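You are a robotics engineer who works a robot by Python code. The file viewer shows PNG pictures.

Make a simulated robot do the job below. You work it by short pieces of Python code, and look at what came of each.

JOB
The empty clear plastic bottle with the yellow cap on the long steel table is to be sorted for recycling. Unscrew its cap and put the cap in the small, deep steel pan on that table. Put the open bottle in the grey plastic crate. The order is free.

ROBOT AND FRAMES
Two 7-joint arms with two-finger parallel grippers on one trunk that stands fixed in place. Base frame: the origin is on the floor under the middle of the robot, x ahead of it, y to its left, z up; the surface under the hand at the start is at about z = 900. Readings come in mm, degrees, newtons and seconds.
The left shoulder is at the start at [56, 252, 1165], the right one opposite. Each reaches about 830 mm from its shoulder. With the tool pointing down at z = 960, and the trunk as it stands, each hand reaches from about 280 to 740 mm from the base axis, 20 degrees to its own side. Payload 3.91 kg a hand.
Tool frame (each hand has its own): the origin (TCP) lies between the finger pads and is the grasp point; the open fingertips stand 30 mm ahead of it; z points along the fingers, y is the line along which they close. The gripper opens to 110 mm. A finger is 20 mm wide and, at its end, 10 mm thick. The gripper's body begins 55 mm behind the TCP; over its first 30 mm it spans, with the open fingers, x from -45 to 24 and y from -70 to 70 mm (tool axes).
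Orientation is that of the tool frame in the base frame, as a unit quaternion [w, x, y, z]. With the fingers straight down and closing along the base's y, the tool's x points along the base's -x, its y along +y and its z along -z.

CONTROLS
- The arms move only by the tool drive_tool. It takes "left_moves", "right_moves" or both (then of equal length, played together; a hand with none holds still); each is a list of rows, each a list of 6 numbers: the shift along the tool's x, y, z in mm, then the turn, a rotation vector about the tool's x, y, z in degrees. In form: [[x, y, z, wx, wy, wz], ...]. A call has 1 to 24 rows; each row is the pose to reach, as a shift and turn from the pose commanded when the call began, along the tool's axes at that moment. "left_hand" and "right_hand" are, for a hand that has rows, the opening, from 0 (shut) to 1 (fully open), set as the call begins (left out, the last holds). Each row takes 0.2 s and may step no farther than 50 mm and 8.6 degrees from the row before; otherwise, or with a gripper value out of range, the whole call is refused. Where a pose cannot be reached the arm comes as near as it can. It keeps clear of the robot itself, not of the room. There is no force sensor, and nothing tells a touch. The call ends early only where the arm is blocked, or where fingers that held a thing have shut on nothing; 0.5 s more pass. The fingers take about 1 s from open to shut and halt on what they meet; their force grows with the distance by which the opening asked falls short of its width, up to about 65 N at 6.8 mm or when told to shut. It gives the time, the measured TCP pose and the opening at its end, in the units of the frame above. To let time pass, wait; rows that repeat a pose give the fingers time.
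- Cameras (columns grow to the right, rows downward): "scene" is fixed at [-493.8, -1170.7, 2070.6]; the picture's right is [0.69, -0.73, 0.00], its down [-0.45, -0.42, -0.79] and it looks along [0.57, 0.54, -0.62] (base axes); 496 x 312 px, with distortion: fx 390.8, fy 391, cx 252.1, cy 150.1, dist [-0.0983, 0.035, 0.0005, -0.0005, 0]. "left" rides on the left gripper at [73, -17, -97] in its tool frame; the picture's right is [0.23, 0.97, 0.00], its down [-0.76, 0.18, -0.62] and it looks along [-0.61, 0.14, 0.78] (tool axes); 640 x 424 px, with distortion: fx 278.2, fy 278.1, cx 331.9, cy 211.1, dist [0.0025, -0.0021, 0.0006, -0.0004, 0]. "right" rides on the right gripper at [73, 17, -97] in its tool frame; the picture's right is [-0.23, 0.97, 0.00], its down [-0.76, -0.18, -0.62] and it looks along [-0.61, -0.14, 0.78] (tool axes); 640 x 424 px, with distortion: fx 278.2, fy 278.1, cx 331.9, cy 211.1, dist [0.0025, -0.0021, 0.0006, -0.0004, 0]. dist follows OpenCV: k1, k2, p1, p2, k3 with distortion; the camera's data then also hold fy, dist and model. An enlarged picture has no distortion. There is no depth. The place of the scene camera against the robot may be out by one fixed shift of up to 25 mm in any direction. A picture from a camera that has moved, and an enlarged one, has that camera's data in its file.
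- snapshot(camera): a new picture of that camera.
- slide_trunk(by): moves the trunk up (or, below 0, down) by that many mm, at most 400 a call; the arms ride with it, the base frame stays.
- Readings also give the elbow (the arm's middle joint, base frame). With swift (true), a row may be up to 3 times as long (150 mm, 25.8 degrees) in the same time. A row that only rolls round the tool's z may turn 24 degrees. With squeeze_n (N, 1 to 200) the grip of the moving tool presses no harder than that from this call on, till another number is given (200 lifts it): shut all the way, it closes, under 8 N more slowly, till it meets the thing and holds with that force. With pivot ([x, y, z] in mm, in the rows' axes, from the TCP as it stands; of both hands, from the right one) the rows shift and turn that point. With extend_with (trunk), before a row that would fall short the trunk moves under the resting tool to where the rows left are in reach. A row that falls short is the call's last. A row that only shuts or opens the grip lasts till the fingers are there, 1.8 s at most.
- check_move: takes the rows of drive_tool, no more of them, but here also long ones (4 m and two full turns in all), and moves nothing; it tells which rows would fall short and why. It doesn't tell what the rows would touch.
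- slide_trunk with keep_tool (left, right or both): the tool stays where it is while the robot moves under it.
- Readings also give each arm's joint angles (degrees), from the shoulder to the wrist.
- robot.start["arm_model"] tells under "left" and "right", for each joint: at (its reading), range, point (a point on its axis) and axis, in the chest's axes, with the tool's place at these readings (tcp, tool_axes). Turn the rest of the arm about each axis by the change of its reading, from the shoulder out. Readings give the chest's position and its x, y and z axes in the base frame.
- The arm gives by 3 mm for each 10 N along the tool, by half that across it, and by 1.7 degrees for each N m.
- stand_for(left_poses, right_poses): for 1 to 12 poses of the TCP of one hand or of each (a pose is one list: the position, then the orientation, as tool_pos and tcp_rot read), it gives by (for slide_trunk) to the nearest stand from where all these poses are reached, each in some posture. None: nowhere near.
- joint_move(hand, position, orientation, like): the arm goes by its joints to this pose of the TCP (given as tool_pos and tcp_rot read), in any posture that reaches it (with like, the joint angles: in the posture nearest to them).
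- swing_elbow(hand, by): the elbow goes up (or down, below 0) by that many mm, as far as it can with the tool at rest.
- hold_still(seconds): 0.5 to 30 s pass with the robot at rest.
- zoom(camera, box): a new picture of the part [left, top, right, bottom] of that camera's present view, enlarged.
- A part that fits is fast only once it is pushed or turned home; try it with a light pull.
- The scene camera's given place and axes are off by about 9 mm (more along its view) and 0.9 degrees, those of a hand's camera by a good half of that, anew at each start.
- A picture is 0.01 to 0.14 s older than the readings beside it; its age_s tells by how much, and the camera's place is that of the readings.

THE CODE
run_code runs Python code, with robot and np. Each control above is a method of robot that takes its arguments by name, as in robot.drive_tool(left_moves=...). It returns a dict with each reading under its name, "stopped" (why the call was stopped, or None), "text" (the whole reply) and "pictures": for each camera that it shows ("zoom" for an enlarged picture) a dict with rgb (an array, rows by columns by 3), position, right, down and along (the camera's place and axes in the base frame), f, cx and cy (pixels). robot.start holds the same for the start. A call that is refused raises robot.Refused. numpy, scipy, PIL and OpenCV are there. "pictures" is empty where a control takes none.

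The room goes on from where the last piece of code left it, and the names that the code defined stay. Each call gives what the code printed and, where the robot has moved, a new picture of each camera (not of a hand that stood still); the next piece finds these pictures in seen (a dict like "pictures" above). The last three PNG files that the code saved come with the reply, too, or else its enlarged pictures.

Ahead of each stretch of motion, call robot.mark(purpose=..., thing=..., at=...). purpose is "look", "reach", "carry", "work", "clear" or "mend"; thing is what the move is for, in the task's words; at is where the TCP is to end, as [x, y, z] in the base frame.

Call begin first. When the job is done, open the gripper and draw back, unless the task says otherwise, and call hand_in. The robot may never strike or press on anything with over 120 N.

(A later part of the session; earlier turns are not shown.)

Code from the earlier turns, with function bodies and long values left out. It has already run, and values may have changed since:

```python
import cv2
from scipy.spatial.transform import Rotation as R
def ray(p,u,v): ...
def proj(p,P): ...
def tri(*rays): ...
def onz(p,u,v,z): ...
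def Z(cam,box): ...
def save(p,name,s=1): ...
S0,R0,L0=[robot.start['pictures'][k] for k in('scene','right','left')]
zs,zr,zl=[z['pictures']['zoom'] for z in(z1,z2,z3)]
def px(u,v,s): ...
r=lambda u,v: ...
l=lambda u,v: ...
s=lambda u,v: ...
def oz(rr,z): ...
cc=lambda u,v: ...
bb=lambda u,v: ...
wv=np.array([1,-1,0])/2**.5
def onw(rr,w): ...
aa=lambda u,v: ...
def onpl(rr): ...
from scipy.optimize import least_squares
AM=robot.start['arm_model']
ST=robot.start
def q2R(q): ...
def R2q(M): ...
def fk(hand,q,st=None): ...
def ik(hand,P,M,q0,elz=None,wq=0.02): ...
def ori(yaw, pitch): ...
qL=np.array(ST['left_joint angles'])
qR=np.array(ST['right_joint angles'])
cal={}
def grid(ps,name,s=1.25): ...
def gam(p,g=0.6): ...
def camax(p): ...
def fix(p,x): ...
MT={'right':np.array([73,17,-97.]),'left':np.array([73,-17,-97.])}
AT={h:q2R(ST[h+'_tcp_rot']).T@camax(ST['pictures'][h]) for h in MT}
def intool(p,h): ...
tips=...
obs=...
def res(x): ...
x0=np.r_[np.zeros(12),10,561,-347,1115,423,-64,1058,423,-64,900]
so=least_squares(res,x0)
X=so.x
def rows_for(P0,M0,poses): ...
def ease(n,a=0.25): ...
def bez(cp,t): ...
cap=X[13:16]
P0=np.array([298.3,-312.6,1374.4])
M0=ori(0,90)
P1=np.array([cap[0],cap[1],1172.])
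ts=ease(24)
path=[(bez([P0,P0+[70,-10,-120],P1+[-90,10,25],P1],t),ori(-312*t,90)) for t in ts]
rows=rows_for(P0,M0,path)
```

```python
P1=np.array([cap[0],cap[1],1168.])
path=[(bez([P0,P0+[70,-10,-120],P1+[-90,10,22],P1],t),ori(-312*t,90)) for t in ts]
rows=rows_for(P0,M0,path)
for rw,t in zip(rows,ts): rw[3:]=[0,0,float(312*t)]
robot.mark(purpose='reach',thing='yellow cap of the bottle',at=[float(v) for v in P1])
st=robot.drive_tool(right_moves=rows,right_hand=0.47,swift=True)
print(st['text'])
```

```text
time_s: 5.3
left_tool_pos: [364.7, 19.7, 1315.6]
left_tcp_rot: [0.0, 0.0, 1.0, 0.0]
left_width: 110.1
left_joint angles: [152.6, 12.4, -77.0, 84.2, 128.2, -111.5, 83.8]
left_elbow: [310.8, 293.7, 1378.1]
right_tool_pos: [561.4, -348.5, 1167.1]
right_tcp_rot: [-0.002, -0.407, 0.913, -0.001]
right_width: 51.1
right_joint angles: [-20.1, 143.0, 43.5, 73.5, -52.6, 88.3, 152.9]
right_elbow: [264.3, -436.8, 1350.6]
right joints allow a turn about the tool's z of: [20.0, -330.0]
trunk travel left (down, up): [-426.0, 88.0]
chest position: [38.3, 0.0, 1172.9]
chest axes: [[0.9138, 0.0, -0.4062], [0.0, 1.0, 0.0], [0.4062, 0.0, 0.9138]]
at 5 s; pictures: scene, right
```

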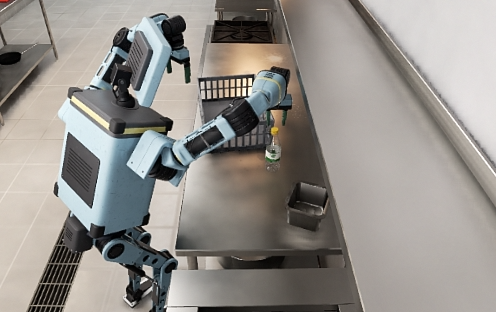

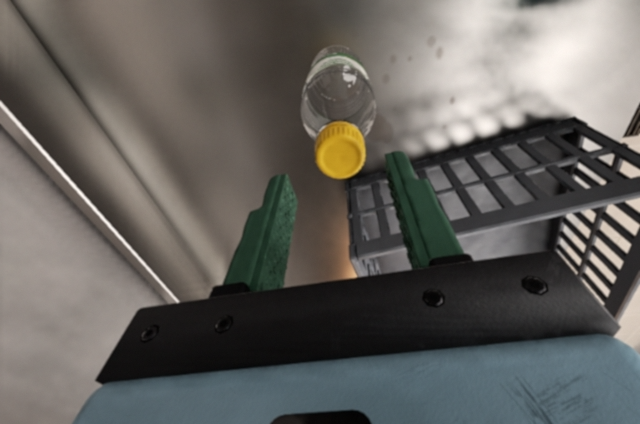

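```python
st1=st; R1=seen['right']; S1=seen['scene']
h1=Z('right',[265,110,415,215]); h1c=Z('right',[300,115,380,185])
h1s=Z('scene',[250,95,310,145]); h1l=Z('left',[0,140,100,260])
save(gam(h1,.8),'a.png',2); save(h1s,'b.png',2); save(h1c,'c.png',2)
print(h1['f'],h1['position'],fk('right',st['right_joint angles'],st)[0])
```

```text
1117.8 [ 500.9 -391.8 1265.3] [ 560.8 -349.1 1167. ]
at 5 s; pictures: a.png, b.png, c.png
```

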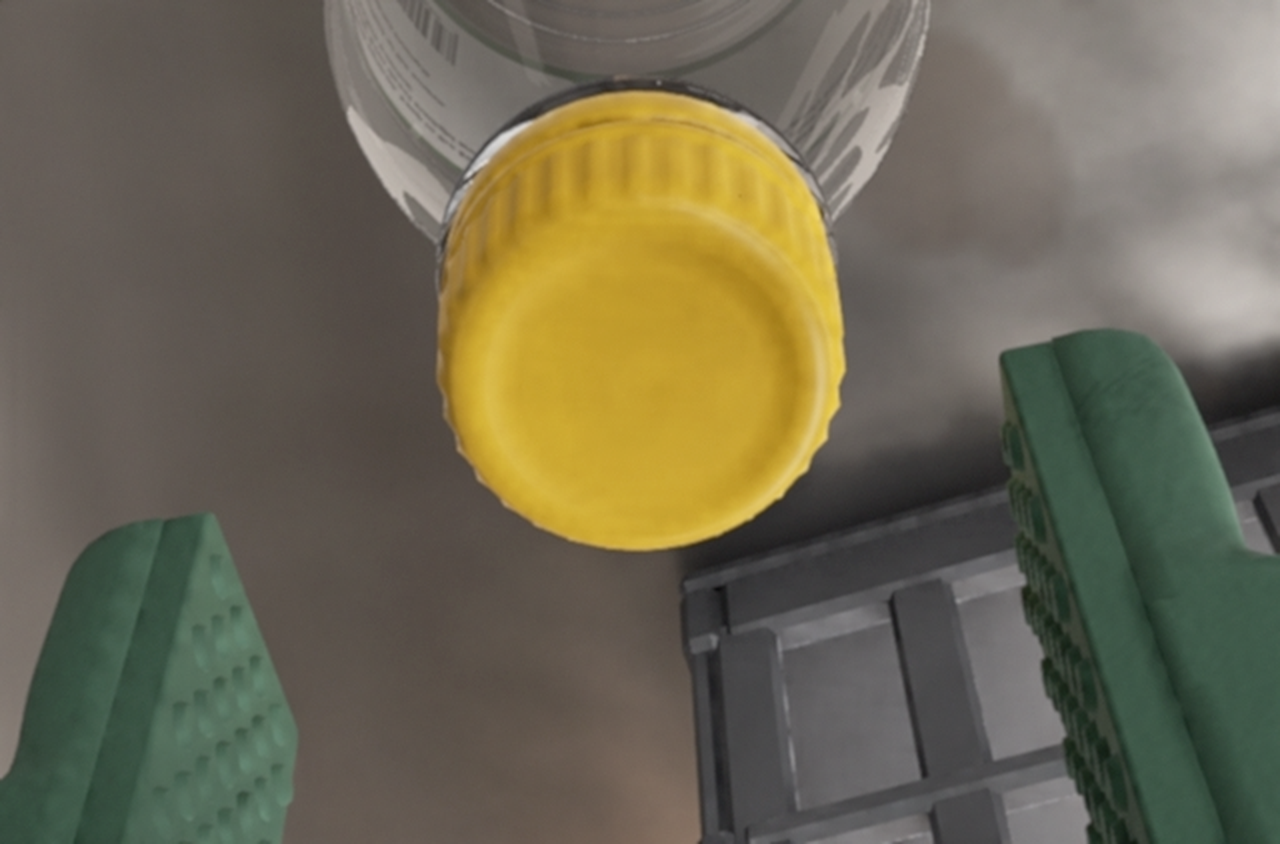

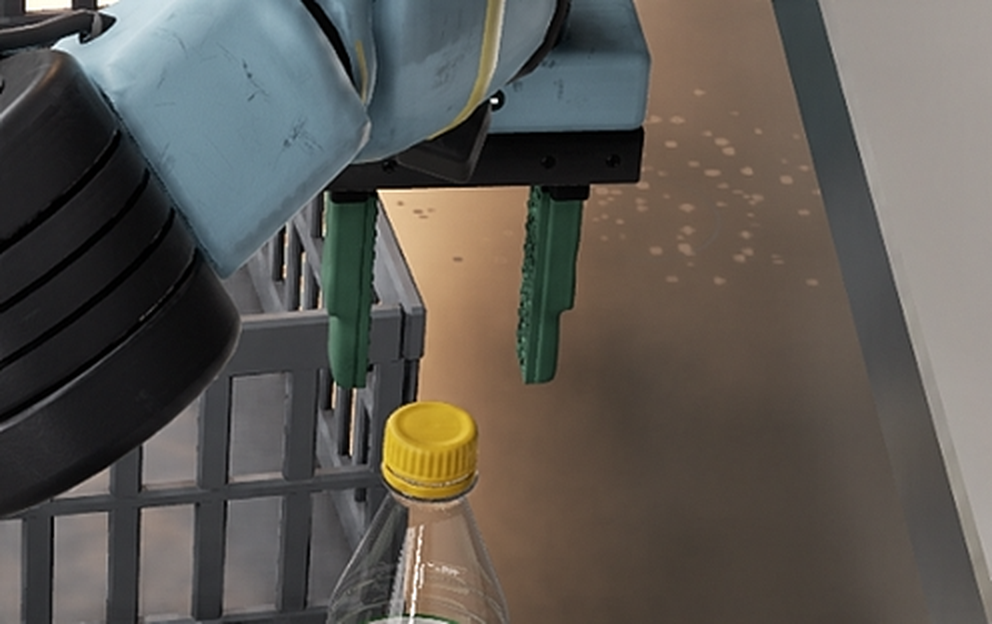

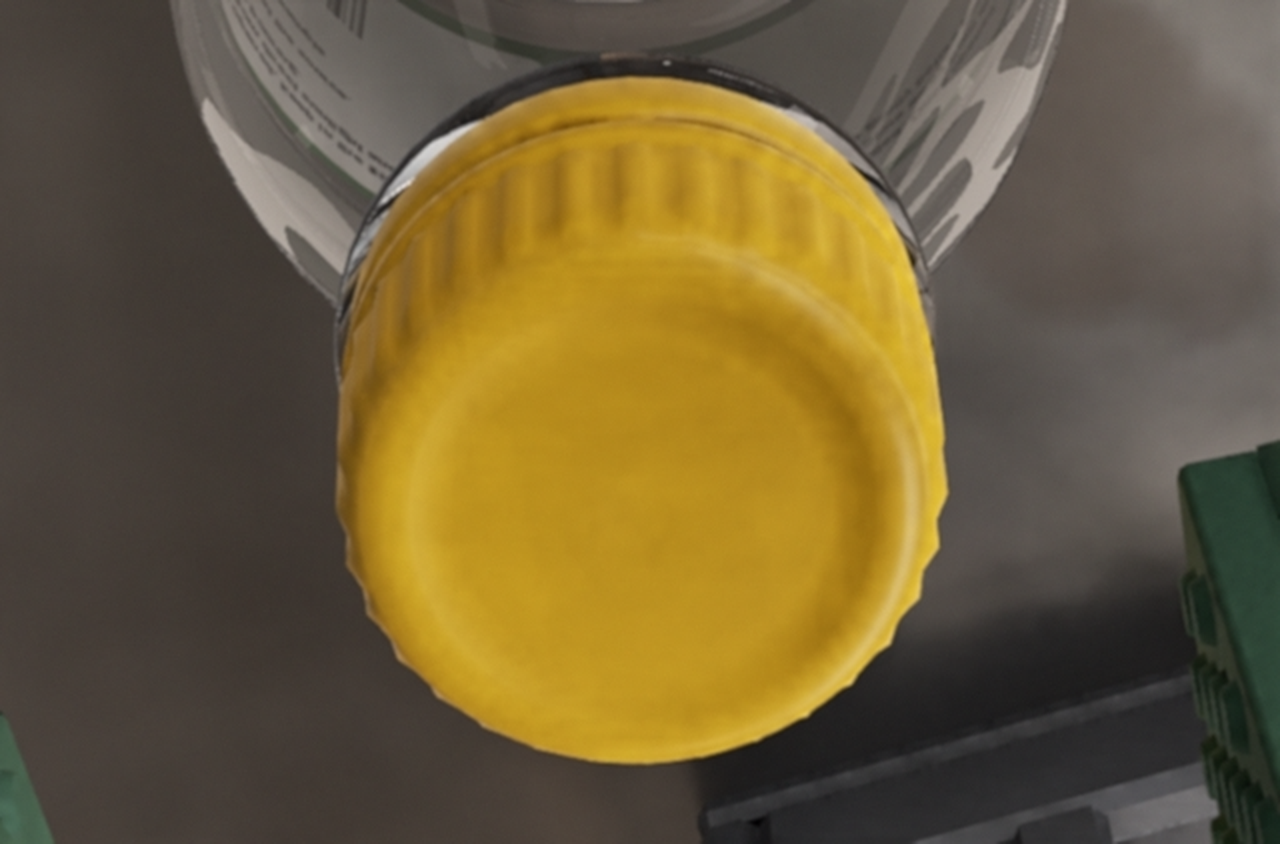

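```python
w1=st1['right_width']/2+.15
tips['right']=tips['right'][:4]+[(h1,(1,-w1),px(212,513,2)),(h1,(-1,-w1),px(299,737,2)),(h1,(1,w1),px(1001,352,2))]
M1=q2R(st1['right_tcp_rot']); print('tcp by cam',h1['position']-M1@MT['right'])
T1=np.array([560.8,-349.1,1167.5])
def atpose(p,h,P,M): A=M@AT[h]; return dict(p,position=P+M@MT[h],right=A[:,0],down=A[:,1],along=A[:,2])
h1cw=dict(h1c,position=T1+M1@MT['right'])
obs=[('right',zr,0,(310,336),2),('left',cal['lcap'],0,px(135,378,1.5),5),('right',h1cw,0,px(663,510,2),5),('scene',h1s,0,px(432,425,2),1),
     ('right',R0,1,px(1032,222,2),1.5),('left',L0,1,px(512,208,2),1.5),('right',R0,2,px(953,170,2),1.5),('left',L0,2,px(553,145,2),1.5),('right',R1,2,(574,117),1.5),
     ('right',zr,3,(506,383),3),('scene',h1s,3,px(424,308,2),2),('right',h1,4,px(682,580,2),4),('right',zr,4,(464,222),3)]
def res(x):
    cx={'right':x[0:6],'left':x[6:12],'scene':x[12:18]}; hw=x[18]; pts=x[19:].reshape(-1,3); e=[]
    for h in MT:
        e+=list(cx[h][:3]/3)+list(cx[h][3:]/.3)
        for p,(sx,y),uv in tips[h]: e+=list((proj(fix(intool(p,h),cx[h]),[sx*hw,y,30])[0]-uv)/4)
    e+=list(cx['scene'][:3]/14)+list(cx['scene'][3:]/.6)
    for y,uv in((w1,(365,388)),(-w1,(524,384))): e+=list((proj(fix(h1s,cx['scene']),T1+M1@np.array([hw,y,30]))[0]-px(*uv,2))/1)
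    for h,p,i,uv,sg in obs: e+=list((proj(fix(p,cx[h]),pts[i])[0]-uv)/sg)
    e.append((hw-9.8)/.5); e.append((pts[2,2]-pts[4,2])/2)
    return np.array(e)
x0=np.r_[np.zeros(18),10,561,-347,1115,423,-64,1058,423,-64,900,680,-245,1058,684,-246,900]
so=least_squares(res,x0); X=so.x; print(X[:6],X[6:12],X[12:18],X[18],'\n',X[19:].reshape(-1,3)); print(so.fun)
print('sd',np.sqrt(np.diag(np.linalg.inv(so.jac.T@so.jac)))[19:22])
CX={'right':X[:6],'left':X[6:12],'scene':X[12:18]}; cap=X[19:22]
print('cap in tool',M1.T@(cap-T1))
def circ(C,r_,n=60,M=np.eye(3)): a_=np.linspace(0,2*np.pi,n); return np.array(C)+np.stack([np.cos(a_),np.sin(a_),0*a_],1)@M.T*r_
def draw(p,curves,s_=2):
    im=cv2.resize(p['rgb'],None,fx=s_,fy=s_,interpolation=cv2.INTER_CUBIC)
    for cv in curves:
        for u,v in (proj(p,cv)+.5)*s_-.5: cv2.circle(im,(int(round(u)),int(round(v))),1,(255,0,0),-1)
    return im
cs=[circ(cap,13),circ(cap-[0,0,14],15.7),circ(cap-[0,0,21],16.5)]
save(draw(fix(h1cw,CX['right']),cs),'a.png');save(draw(fix(cal['lcap'],CX['left']),cs),'b.png');save(draw(fix(Z('scene',[258,115,292,146]),CX['scene']),cs),'c.png')
```

```text
tcp by cam [ 562.1 -349.2 1168. ]
[-3.4 -3.8 -4.6 -0.1  0.1 -0.3] [ 1.9  0.5 -2.8 -0.1 -0.3  0.2] [13.9  8.9  9.  -0.5  0.5 -0.2] 9.670149263017159 
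 [[ 557.9 -348.3 1115.3]
 [ 421.   -63.8 1055.1]
 [ 420.7  -61.8  899.6]
 [ 675.7 -248.1 1058.9]
 [ 676.6 -247.6  899.1]]
[-1.1 -1.3 -1.5 -0.2  0.2 -1.  -0.7  0.2 -0.1  0.2  0.   0.2  0.4 -0.8  0.8 -0.4  0.8  0.1 -0.9  0.1  0.6  0.2 -0.9 -0.4 -0.9  0.8  0.2 -0.3  0.
  0.2 -0.1 -0.1  0.1  0.3  1.   0.6  0.6 -0.8  0.9 -0.4  1.6  0.4 -0.9 -0.9  0.3 -0.1 -0.4 -0.1 -0.4  0.5 -0.6  0.5  0.1  0.9  0.3 -0.7 -0.5 -0.6
  0.4  0.9  0.  -0.4 -0.  -0.1  0.1 -0.1  0.4 -0.4 -0.   0.9 -0.3  0.2]
sd [0.8 0.6 1.2]
cap in tool [ 1.2  2.7 52.2]
at 5 s; pictures: a.png, b.png, c.png
```

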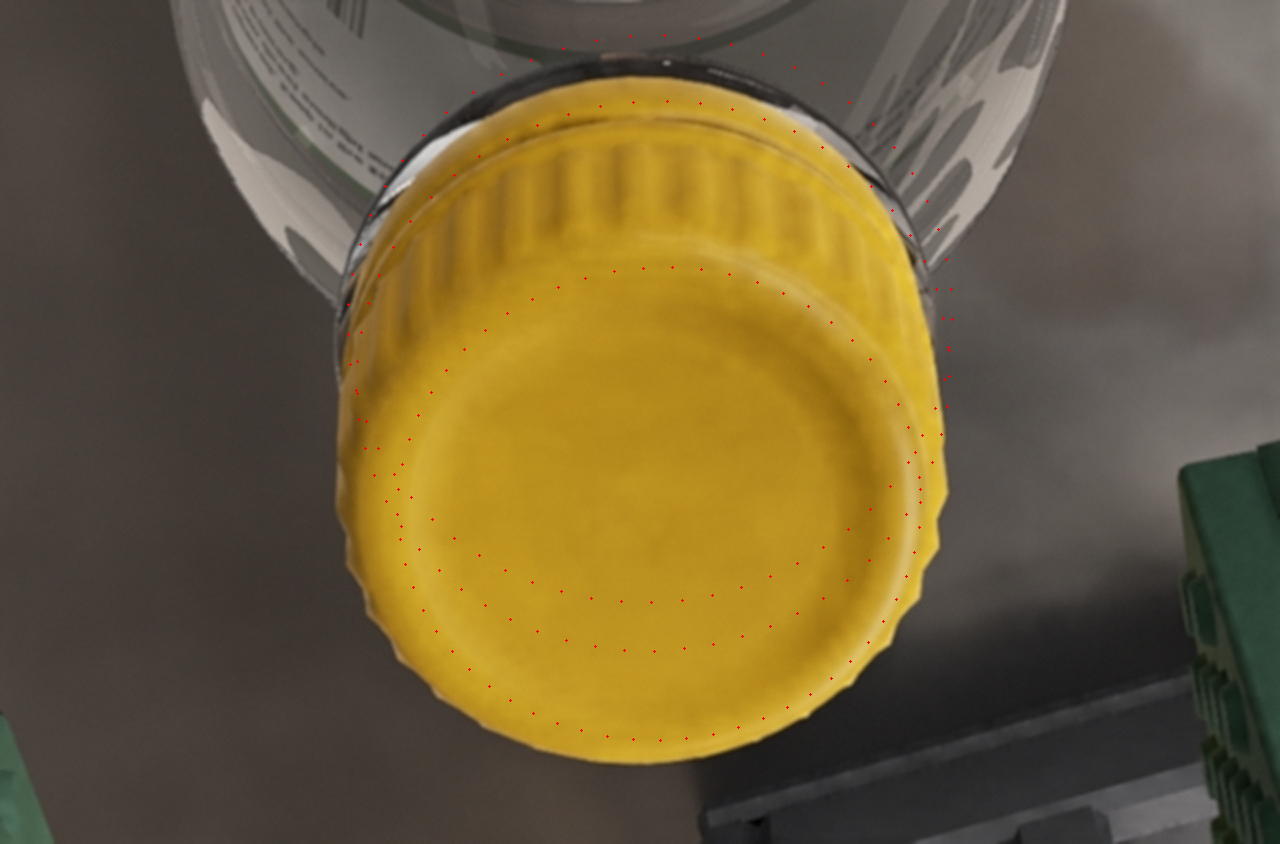

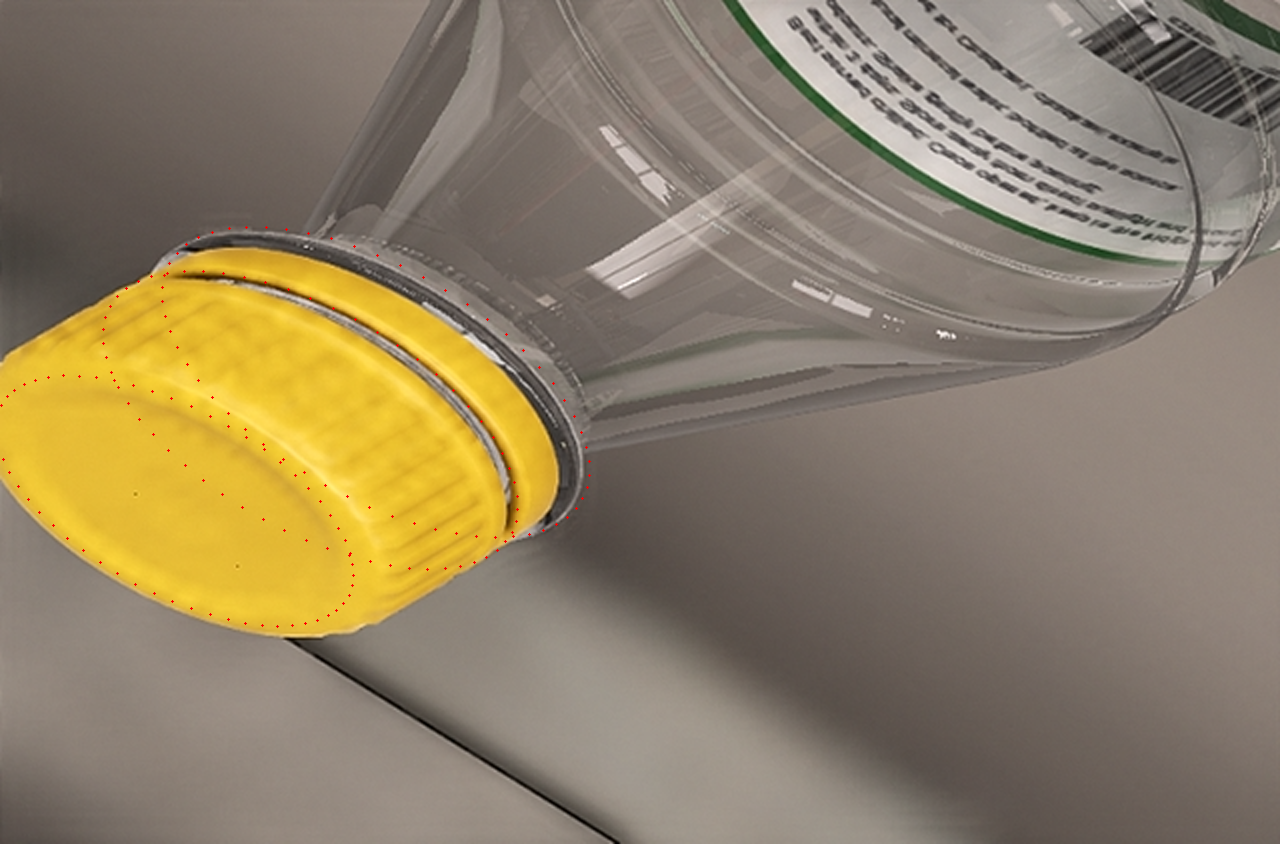

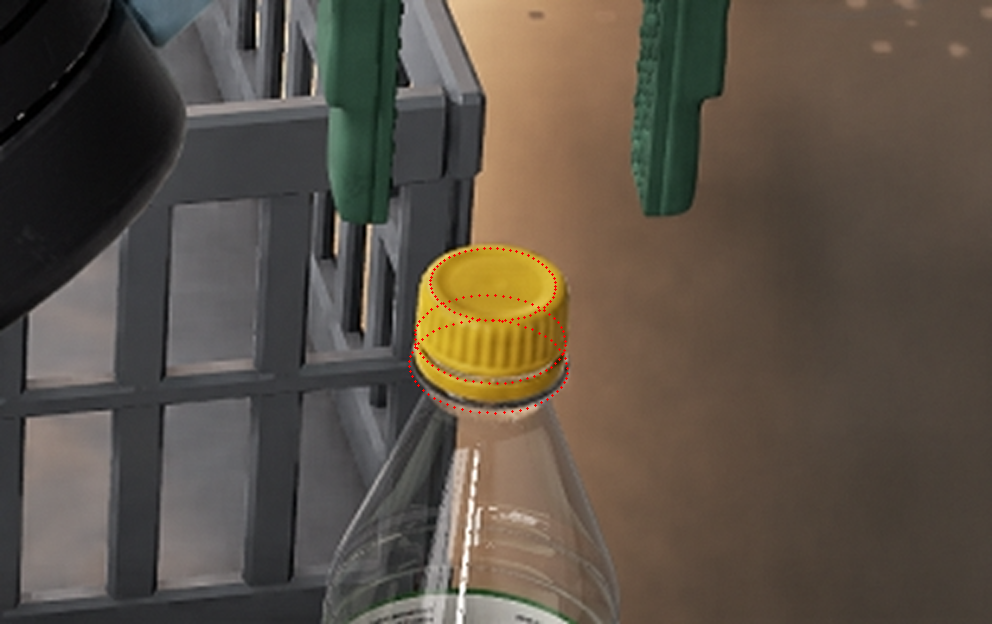

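```python
PR=P1.copy(); MR=ori(48,90)
dv=np.array([1.2,2.7,33.])
PR=PR+MR@dv
robot.mark(purpose='reach',thing='yellow cap of the bottle',at=PR.tolist())
st=robot.drive_tool(right_moves=[[*map(float,dv*t),0,0,0] for t in ease(4,.4)])
print(st['right_tool_pos'],st['right_tcp_rot'],PR,fk('right',st['right_joint angles'],st)[0])
h2=Z('right',[270,130,420,235]); h2s=Z('scene',[255,112,295,146])
f2=fix(h2,CX['right']);M2=q2R(st['right_tcp_rot']);print(h2['position']-M2@MT['right'])
cs=[circ(cap,13),circ(cap-[0,0,13],15.5)]
save(draw(f2,cs),'a.png');save(h2s,'b.png',2)
```

```text
[558.6, -348.1, 1134.5] [-0.002, -0.407, 0.913, 0.0] [ 557.7 -348.7 1135. ] [ 558.  -348.1 1134.6]
[ 558.3 -347.8 1134.1]
at 7 s; pictures: scene, right, a.png, b.png
```

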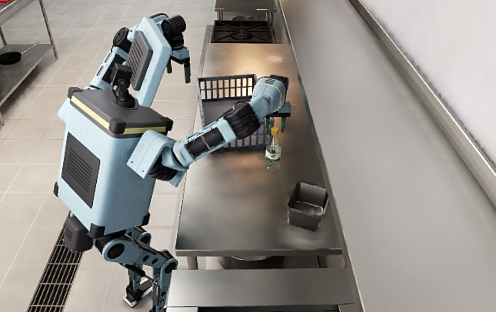

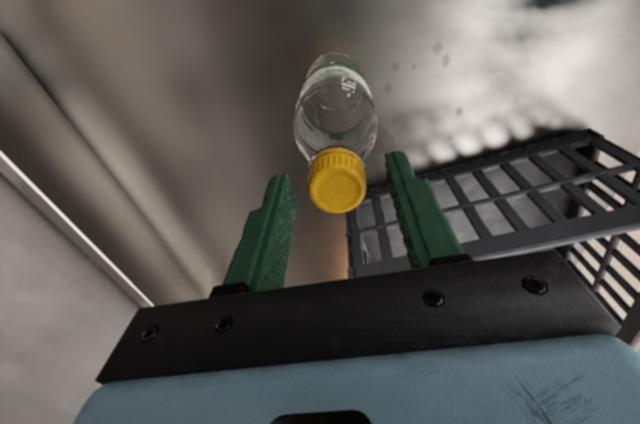

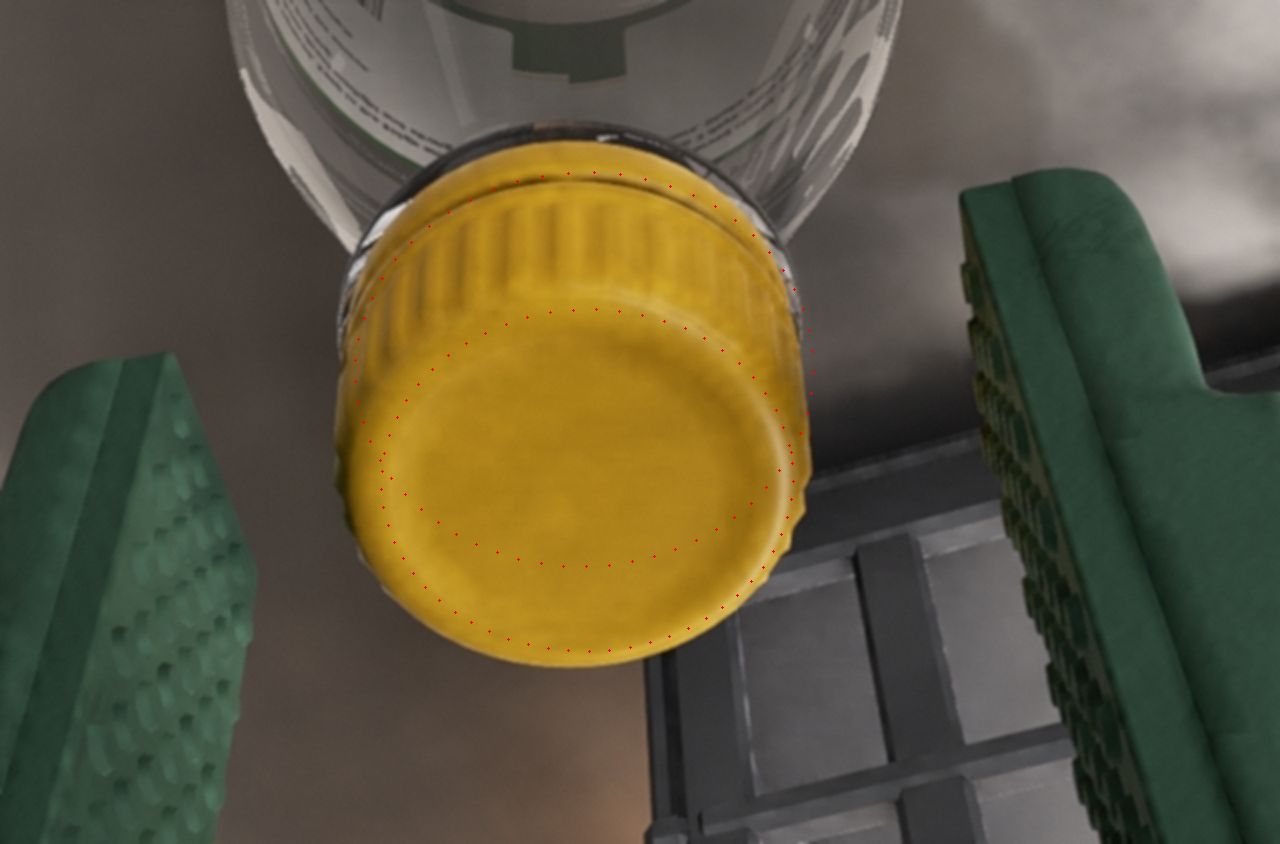

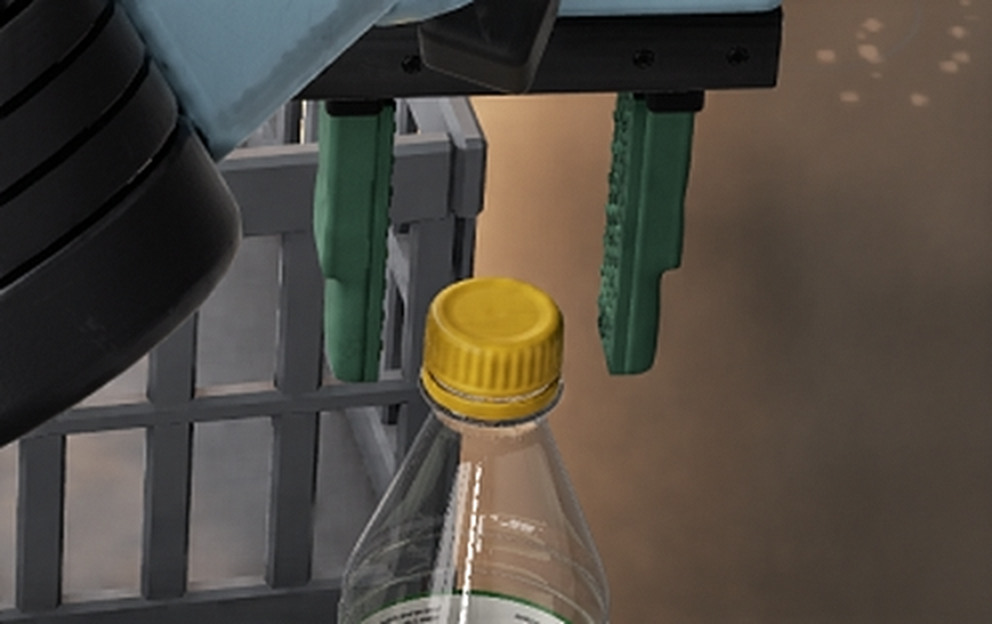

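```python
st=robot.drive_tool(right_moves=[[0,0,0,0,0,0]],right_hand=0,squeeze_n=55)
print(st['text'])
h3=Z('right',[270,130,420,235]); h3s=Z('scene',[245,110,305,175])
save(h3,'a.png',1.5);save(h3s,'b.png',2)
qR=np.array(st['right_joint angles']);qL=np.array(st['left_joint angles'])
for H in([500,-200],[520,-160],[480,-150],[500,-100],[450,-150]):
  for lift in(110,180):
    for yaw in(-40,-55):
      M=ori(yaw,35); G=np.array([*H,1000.+lift]); P=G-M[:,2]*14
      q,e=ik('left',P,M,qL); print('L',H,lift,yaw,q,round(e,1),fk('left',q)[2][3],fk('left',q)[2][5])
    q,e=ik('right',np.array([*H,1135.+lift]),ori(65,90),qR); print('   R',q,round(e,1),fk('right',q)[2][3])
```

```text
time_s: 7.7
left_tool_pos: [364.7, 19.6, 1315.6]
left_tcp_rot: [0.0, 0.0, 1.0, 0.0]
left_width: 110.1
left_joint angles: [152.6, 12.4, -77.0, 84.2, 128.2, -111.5, 83.8]
left_elbow: [310.8, 293.7, 1378.1]
right_tool_pos: [558.3, -348.6, 1134.2]
right_tcp_rot: [0.001, -0.408, 0.913, 0.0]
right_width: 30.1
right_joint angles: [-21.0, 141.2, 41.8, 78.3, -53.7, 83.3, 154.5]
right_elbow: [266.0, -446.3, 1343.2]
right joints allow a turn about the tool's z of: [20.0, -330.0]
trunk travel left (down, up): [-426.0, 88.0]
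chest position: [38.3, -0.1, 1172.9]
chest axes: [[0.9138, 0.0, -0.4062], [0.0, 1.0, 0.0001], [0.4062, -0.0001, 0.9138]]
L [500, -200] 110 -40 [130.7  -1.3 -95.4  96.5  53.  -58.1  75.4] 0.0 [ 375.2  214.5 1258.1] [ 372.   -92.6 1227.1]
L [500, -200] 110 -55 [125.8   3.9 -91.8  96.   59.9 -47.3  54.3] 0.0 [ 383.6  244.8 1232.7] [ 404.1  -63.1 1227.1]
   R [-27.4 147.   78.3  82.3 -59.2 104.1 164.9] 0.1 [ 290.7 -408.5 1345.1]
L [500, -200] 180 -40 [137.8  -1.1 -91.2  92.7  63.9 -58.7  68.9] 0.0 [ 360.4  215.8 1299.1] [ 372.   -92.6 1297.1]
L [500, -200] 180 -55 [132.5   3.6 -87.6  92.2  71.3 -49.6  47.8] 0.0 [ 372.6  243.  1272.8] [ 404.1  -63.1 1297. ]
   R [-28.  147.   90.   76.4 -62.2 112.1 165. ] 19.0 [ 289.1 -408.  1347.5]
L [520, -160] 110 -40 [128.6   5.7 -94.3 100.1  52.7 -57.3  71.4] 0.0 [ 380.2  255.2 1247.6] [ 392.   -52.6 1227.1]
L [520, -160] 110 -55 [124.2  10.4 -90.8  98.6  62.  -46.2  48.9] 0.0 [ 383.8  282.9 1224.2] [ 424.1  -23.1 1227. ]
   R [-35.2 147.   90.   84.  -65.7 102.6 170. ] 25.4 [ 310.3 -408.  1316.7]
L [520, -160] 180 -40 [135.7   5.6 -90.3  96.3  63.7 -58.2  65.2] 0.0 [ 366.8  254.9 1288.8] [ 392.   -52.6 1297.1]
L [520, -160] 180 -55 [130.6   9.9 -86.5  94.8  73.1 -49.4  42.7] 0.0 [ 374.9  279.6 1262.5] [ 424.1  -23.1 1297. ]
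   R [-28.6 147.   90.   79.2 -62.1 104.  167.4] 45.1 [ 291.1 -408.  1344.9]
L [480, -150] 110 -40 [129.    7.2 -93.  108.8  50.5 -62.7  77. ] 0.0 [ 379.3  264.  1250.4] [ 352.   -42.6 1227.1]
L [480, -150] 110 -55 [123.8  12.6 -89.2 107.8  57.3 -51.2  56. ] 0.0 [ 382.7  295.5 1222.6] [ 384.1  -13.1 1227.1]
   R [-28.7 147.   83.4  89.2 -58.4 100.2 172. ] 16.6 [ 293.6 -408.2 1341.6]
L [480, -150] 180 -40 [136.1   7.5 -88.2 105.   61.7 -63.2  71.1] 0.0 [ 365.2  265.7 1292.2] [ 352.   -42.6 1297.1]
L [480, -150] 180 -55 [130.8  12.2 -84.7 104.   69.  -53.3  50.3] 0.0 [ 372.9  293.6 1263.9] [ 384.1  -13.1 1297. ]
   R [-25.8 147.   89.1  83.8 -57.5 105.2 172. ] 34.1 [ 282.4 -408.  1355.7]
L [500, -100] 110 -40 [126.5  16.1 -91.5 113.   50.9 -61.2  71.5] 0.0 [ 376.7  315.9 1235.9] [ 372.     7.4 1227.1]
L [500, -100] 110 -55 [122.1  21.1 -87.9 110.8  60.7 -49.4  49. ] 0.0 [ 374.3  343.7 1211.9] [ 404.1   36.9 1227. ]
   R [-30.8 147.   85.2  90.8 -59.3  91.5 172. ] 50.6 [ 299.2 -408.1 1333.7]
L [500, -100] 180 -40 [133.6  16.  -86.9 109.1  62.3 -62.2  65.8] 0.0 [ 364.7  315.4 1277.4] [ 372.     7.4 1297.1]
L [500, -100] 180 -55 [128.6  20.3 -83.2 107.   72.1 -52.7  43.5] 0.0 [ 367.4  339.8 1250.1] [ 404.1   36.9 1297. ]
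   R [-25.9 147.   87.7  86.4 -56.9  94.5 172. ] 66.5 [ 283.1 -408.  1354.9]
L [450, -150] 110 -40 [129.8   6.4 -92.3 113.6  49.7 -66.5  81.4] 0.0 [ 378.1  259.6 1255.4] [ 322.   -42.6 1227.1]
L [450, -150] 110 -55 [124.   12.4 -88.5 113.1  54.6 -54.8  61.2] 0.0 [ 382.6  294.2 1224. ] [ 354.1  -13.1 1227.1]
   R [-20.7 147.   74.7  93.8 -51.4  96.2 172. ] 11.1 [ 269.3 -408.9 1369.7]
L [450, -150] 180 -40 [137.    7.1 -87.  109.7  60.9 -66.6  75.5] 0.0 [ 363.1  263.3 1297.3] [ 322.   -42.6 1297.1]
L [450, -150] 180 -55 [131.2  12.2 -83.5 109.3  66.6 -56.4  55.8] 0.0 [ 372.   293.6 1266.9] [ 354.1  -13.1 1297. ]
   R [-20.7 147.   84.1  86.5 -52.  104.6 172. ] 24.5 [ 266.4 -408.2 1373.1]
at 8 s; pictures: scene, right, a.png, b.png
```

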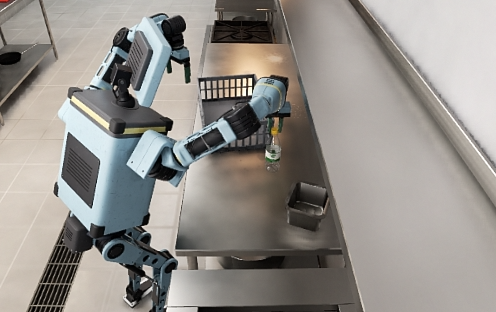

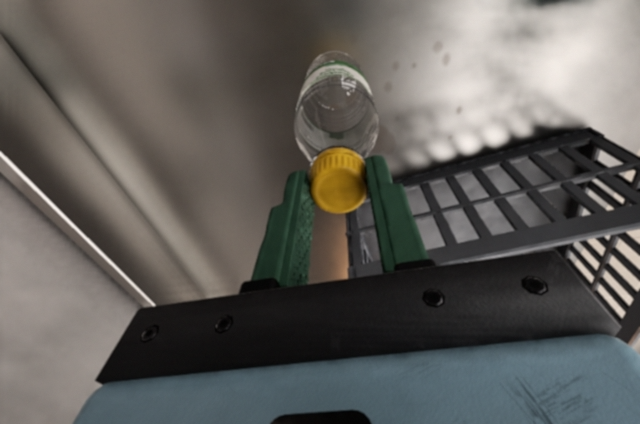

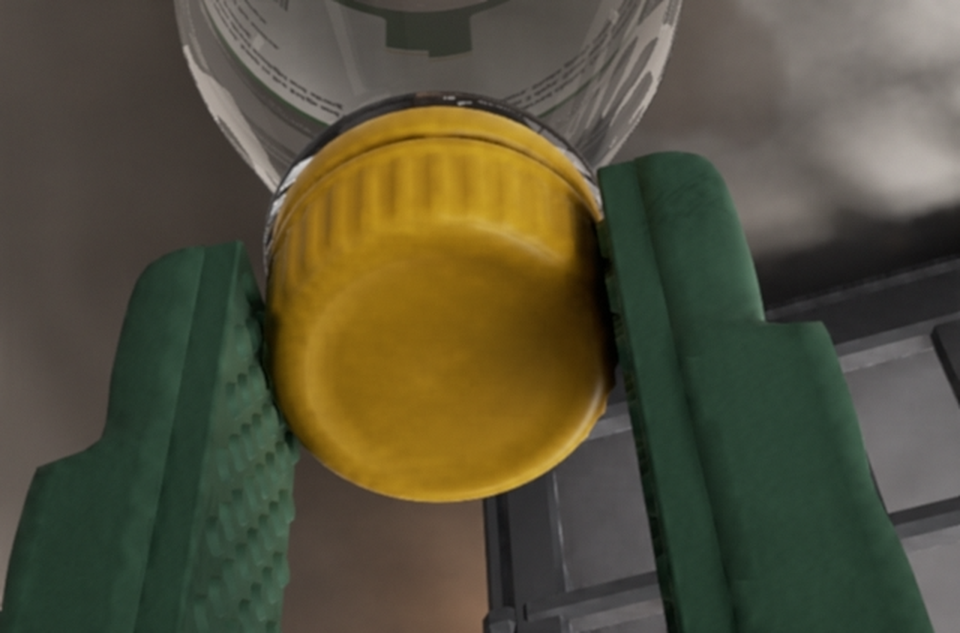

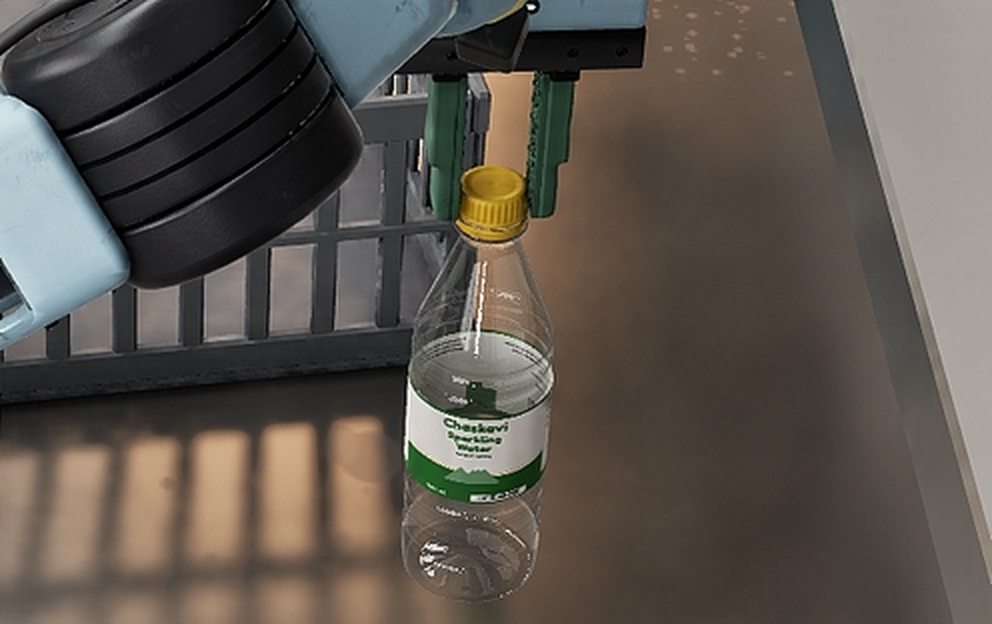

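```python
from scipy.spatial.transform import Slerp
def sl(M0,M1,t): return M0@R.from_rotvec(R.from_matrix(M0.T@M1).as_rotvec()*t).as_matrix()
H=np.array([460,-245.]);lift=90
HR=np.array([*H,1135.+lift])
for ez in(1340,1365,1390):
    q,e=ik('right',HR,ori(48,90),qR,elz=ez); print('R',q,round(e,1),fk('right',q)[2][3])
MG=ori(-50,35); G=np.array([*H,1000.+lift]); PG=G-MG[:,2]*14; Ppre=PG-MG[:,2]*75
for P in(Ppre,PG):
    q,e=ik('left',P,MG,qL); print('L',P,q,round(e,1),fk('left',q)[2][3],fk('left',q)[2][5])
PL=np.array([364.8,20.,1316.3]);ML=ori(0,90)
ts=ease(15,.3)
lp=[(bez([PL,(PL+Ppre)/2+[15,0,0],Ppre-MG[:,2]*50,Ppre],t),sl(ML,MG,t)) for t in ts]
rp=[(bez([PR,PR+[0,0,55],HR+[35,-35,-5],HR],t),ori(48+8*t,90)) for t in ts]
lr,rr=rows_for(PL,ML,lp),rows_for(PR,MR,rp)
print(robot.check_move(left_moves=lr+rows_for(PL,ML,[(PG,MG)]),right_moves=rr+rr[-1:])['text'])
print(np.array([p for p,_ in lp]))
```

```text
R [ -5.3 144.1  47.1  95.5 -44.7  88.5 172. ] 1.3 [ 212.6 -429.1 1401.8]
R [ -5.1 144.3  46.7  95.5 -44.5  88.3 172. ] 0.8 [ 211.8 -428.2 1402.9]
R [ -4.8 144.5  46.4  95.6 -44.3  88.1 172. ] 0.3 [ 211.1 -427.4 1404. ]
L [ 413.1 -189.2 1141. ] [131.    1.7 -89.  109.1  54.8 -60.8  73.2] 0.0 [ 375.1  232.1 1263.8] [ 313.1  -69.9 1250.1]
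L [ 452.6 -236.2 1098. ] [127.6  -5.8 -95.   95.5  51.7 -53.3  71. ] 0.0 [ 375.9  189.  1240.1] [ 352.6 -117.  1207.1]
every row is in reach
[[ 366.5   15.4 1312.4]
 [ 371.     2.3 1301.5]
 [ 376.8  -17.  1285.4]
 [ 382.5  -39.5 1266.6]
 [ 387.   -62.1 1247.9]
 [ 390.3  -83.2 1230.4]
 [ 392.7 -102.8 1214.2]
 [ 394.8 -120.8 1199.3]
 [ 396.7 -137.2 1185.6]
 [ 398.8 -152.  1173.2]
 [ 401.7 -165.1 1162.2]
 [ 405.2 -175.8 1152.9]
 [ 409.  -183.3 1146.3]
 [ 412.  -187.7 1142.3]
 [ 413.1 -189.2 1141. ]]
at 8 s; pictures: scene
```

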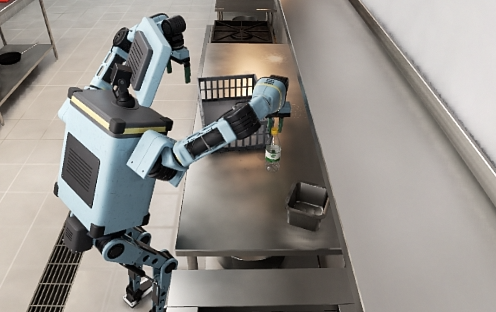

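```python
rp=[(bez([PR,PR+[0,0,55],HR+[35,-35,-5],HR],t),ori(48+13*t,90)) for t in ts]
lr,rr=rows_for(PL,ML,lp),rows_for(PR,MR,rp)
robot.mark(purpose='carry',thing='bottle, to the left hand',at=HR.tolist())
st=robot.drive_tool(left_moves=lr,right_moves=rr)
PL,ML=lp[-1];PR,MR=rp[-1]
print(st['text'])
```

```text
time_s: 11.2
left_tool_pos: [414.0, -191.7, 1140.8]
left_tcp_rot: [0.417, 0.376, 0.804, -0.195]
left_width: 110.1
left_joint angles: [135.5, 1.4, -92.4, 108.7, 56.6, -57.1, 75.8]
left_elbow: [369.2, 232.4, 1286.7]
right_tool_pos: [460.4, -245.7, 1225.1]
right_tcp_rot: [0.0, -0.507, 0.862, 0.004]
right_width: 30.0
right_joint angles: [-6.9, 142.9, 50.0, 95.4, -46.2, 90.0, 160.8]
right_elbow: [215.2, -431.6, 1393.8]
left joints allow a turn about the tool's z of: [120.0, -140.0]
right joints allow a turn about the tool's z of: [10.0, -350.0]
trunk travel left (down, up): [-426.0, 88.0]
chest position: [40.0, 0.9, 1172.7]
chest axes: [[0.9132, 0.0001, -0.4076], [0.0, 1.0, 0.0001], [0.4076, -0.0001, 0.9132]]
at 11 s; pictures: scene, right, left
```

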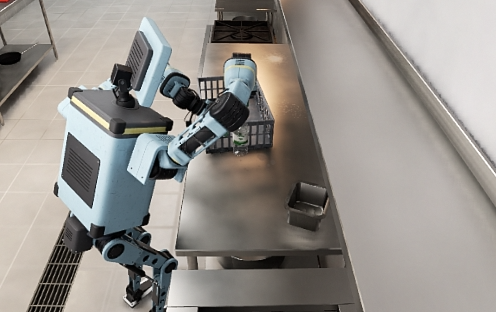

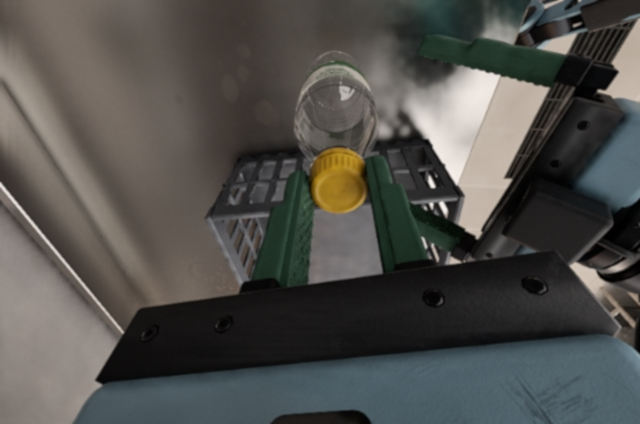

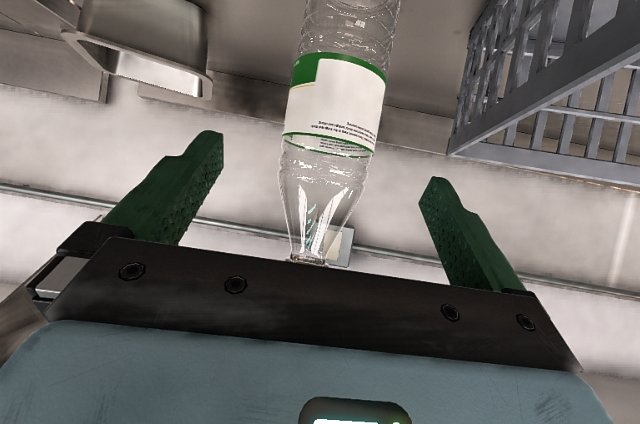

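```python
st2=st;L2=seen['left'];R2=seen['right'];S2=seen['scene']
def tcp(h,st,p):
    M=q2R(st[h+'_tcp_rot']); a_=np.array(st[h+'_tool_pos']); b_=fk(h,st[h+'_joint angles'],st)[0]; c_=p['position']-M@MT[h]
    print(h,a_,b_,c_); return (a_+b_+c_)/3,M
TL,TLM=tcp('left',st,L2);TR,TRM=tcp('right',st,R2)
top=TR+TRM@[0,0,19.3]; dn=TRM[:,2]
prof=[(20,16.5),(78,31.3),(109,32.5),(160,32.5),(205,32)]
cs=[circ(top+dn*d_,r_) for d_,r_ in prof]
save(draw(fix(Z('left',[230,0,440,280]),CX['left']),cs),'a.png')
box=[TL+TLM@np.array([x,y,z]) for x,y,z in[(-10,-55,30),(10,-55,30),(-45,-20,-55),(-45,20,-55),(-45,0,-55),(-45,0,-85)]]
save(draw(fix(Z('right',[280,0,640,290]),CX['right']),cs+[box]),'b.png')
print('axis in left tool',TLM.T@(top+dn*115-TL))
```

```text
left [ 414.  -191.7 1140.8] [ 415.3 -189.8 1141.3] [ 412.9 -190.1 1142.5]
right [ 460.4 -245.7 1225.1] [ 461.6 -244.3 1225. ] [ 460.  -244.7 1225.2]
axis in left tool [ 0.8  1.1 86.9]
at 11 s; pictures: a.png, b.png
```

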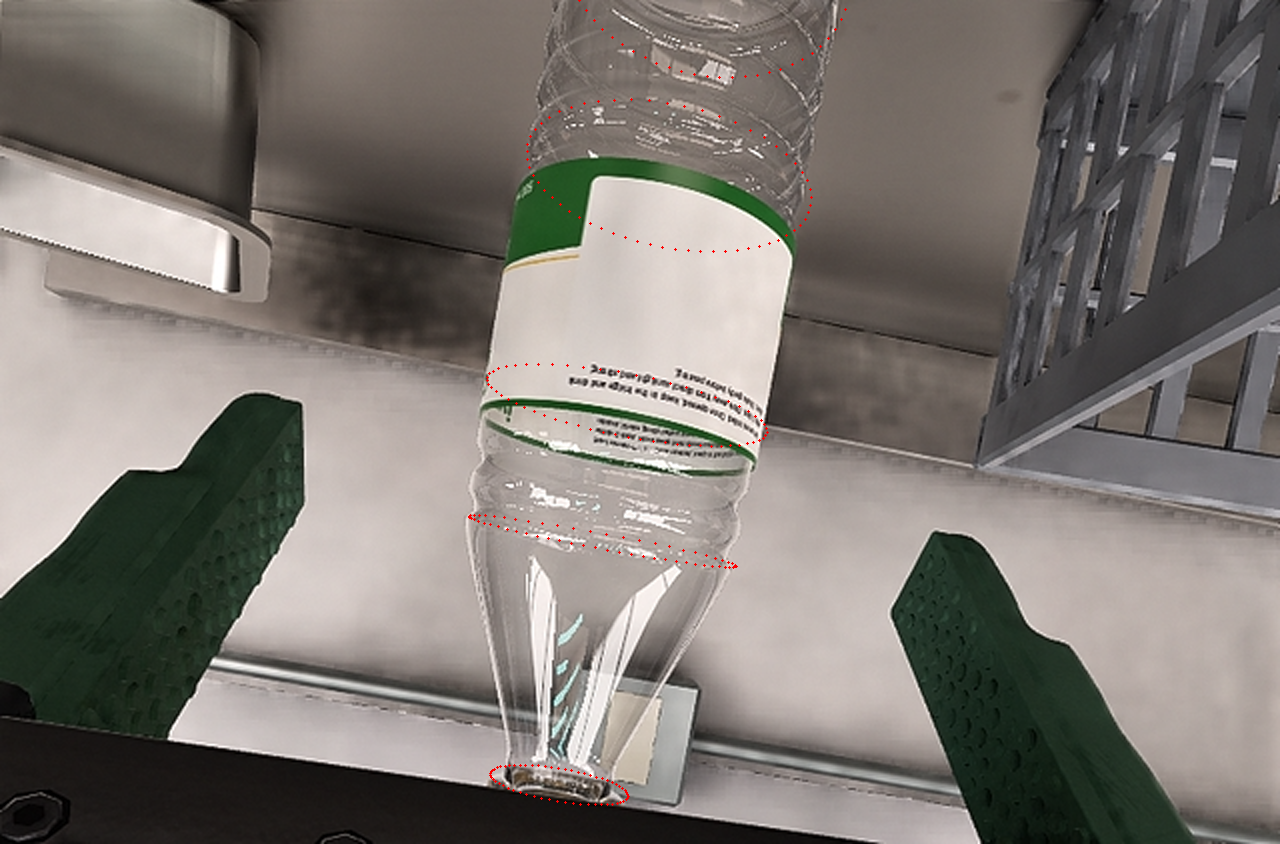

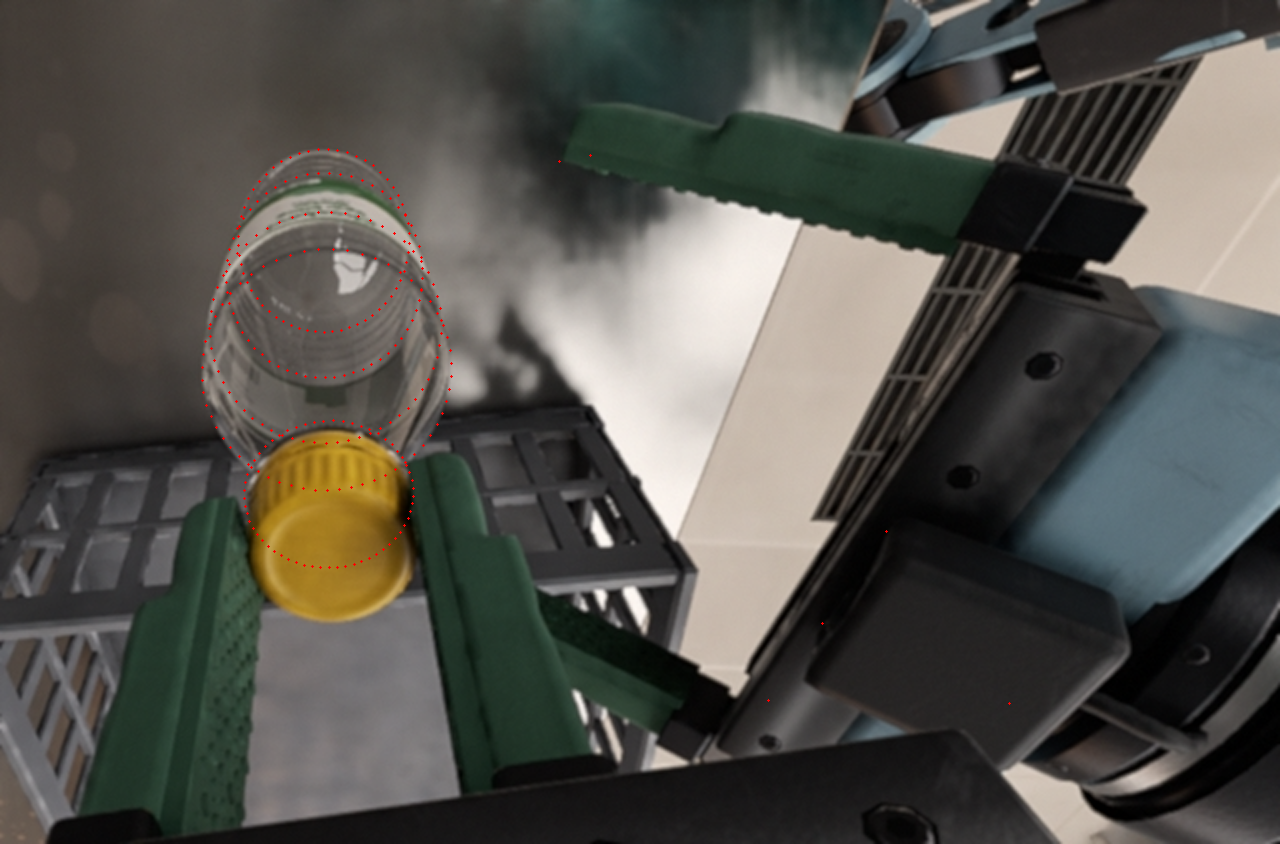

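```python
dv=np.array([0,0.3,74.])
PL=PL+ML@dv
robot.mark(purpose='reach',thing='body of the bottle',at=PL.tolist())
st=robot.drive_tool(left_moves=[[*map(float,dv*t),0,0,0] for t in ease(6,.4)])
print(st['stopped'],st['left_tool_pos'],PL)
TL,TLM=tcp('left',st,st['pictures']['left'])
print('axis in left tool',TLM.T@(top+dn*115-TL))
if st['stopped'] is None and abs((TLM.T@(top+dn*115-TL))[1])<2.5:
    st=robot.drive_tool(left_moves=[[0,0,0,0,0,0]],left_hand=0,squeeze_n=32)
print(st['text'])
```

```text
None [450.7, -234.9, 1099.4] [ 452.3 -235.4 1098.6]
Traceback (most recent call last):
  File "code17", line 7, in <module>
    TL,TLM=tcp('left',st,st['pictures']['left'])
                         ~~~~~~~~~~~~~~^^^^^^^^
KeyError: 'left'
at 13 s; pictures: scene, left
```

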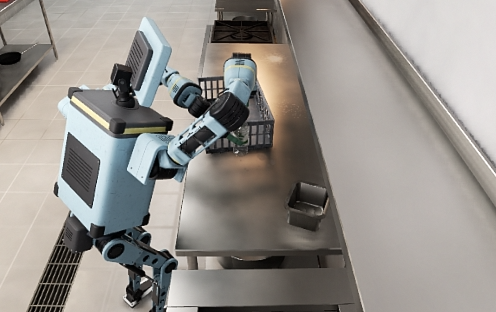

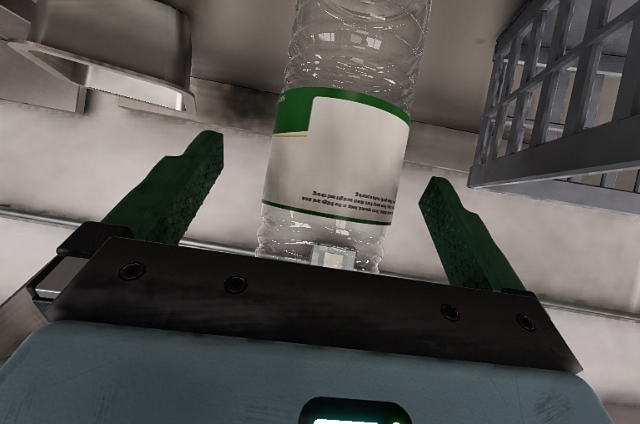

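```python
TL,TLM=tcp('left',st,seen['left'])
off=TLM.T@(top+dn*115-TL);print('axis in left tool',off)
# from the picture: label's side edges
pt=fix(intool(seen['left'],'left'),CX['left']); up=TLM.T@[0,0,1.]
A=[];b_=[]
for uv,sg in(((269,160),1),((400,180),-1)):
    o,d=ray(pt,*uv); n=np.cross(d,up); n/=np.linalg.norm(n); n*=np.sign(n[1])*sg; A.append(n[1:]); b_.append(n@o+32.5)
print('by picture y,z',np.linalg.solve(A,b_))
if abs(off[1])<2.5:
    st=robot.drive_tool(left_moves=[[0,0,0,0,0,0]],left_hand=0,squeeze_n=32)
    print(st['text'])
R3=robot.snapshot(camera='right')['pictures']['right'];save(R3,'a.png',2)
```

```text
left [ 450.7 -234.9 1099.4] [ 452.7 -234.7 1098.5] [ 449.4 -236.1 1098.5]
axis in left tool [-0.7  1.4 14.9]
by picture y,z [ 1.6 19.2]
time_s: 15.4
left_tool_pos: [451.1, -235.0, 1099.2]
left_tcp_rot: [0.417, 0.376, 0.805, -0.194]
left_width: 62.0
left_joint angles: [130.0, -6.0, -96.7, 95.6, 52.9, -51.8, 72.6]
left_elbow: [373.9, 187.3, 1252.0]
right_tool_pos: [460.5, -245.9, 1225.2]
right_tcp_rot: [-0.001, -0.507, 0.862, 0.003]
right_width: 30.0
right_joint angles: [-7.0, 143.0, 49.9, 95.3, -46.3, 90.0, 160.8]
right_elbow: [215.2, -431.6, 1393.8]
left joints allow a turn about the tool's z of: [50.0, -140.0]
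trunk travel left (down, up): [-426.0, 88.0]
chest position: [39.8, 1.0, 1173.1]
chest axes: [[0.9135, 0.0, -0.4069], [0.0, 1.0, 0.0], [0.4069, 0.0, 0.9135]]
at 15 s; pictures: scene, left, a.png
```

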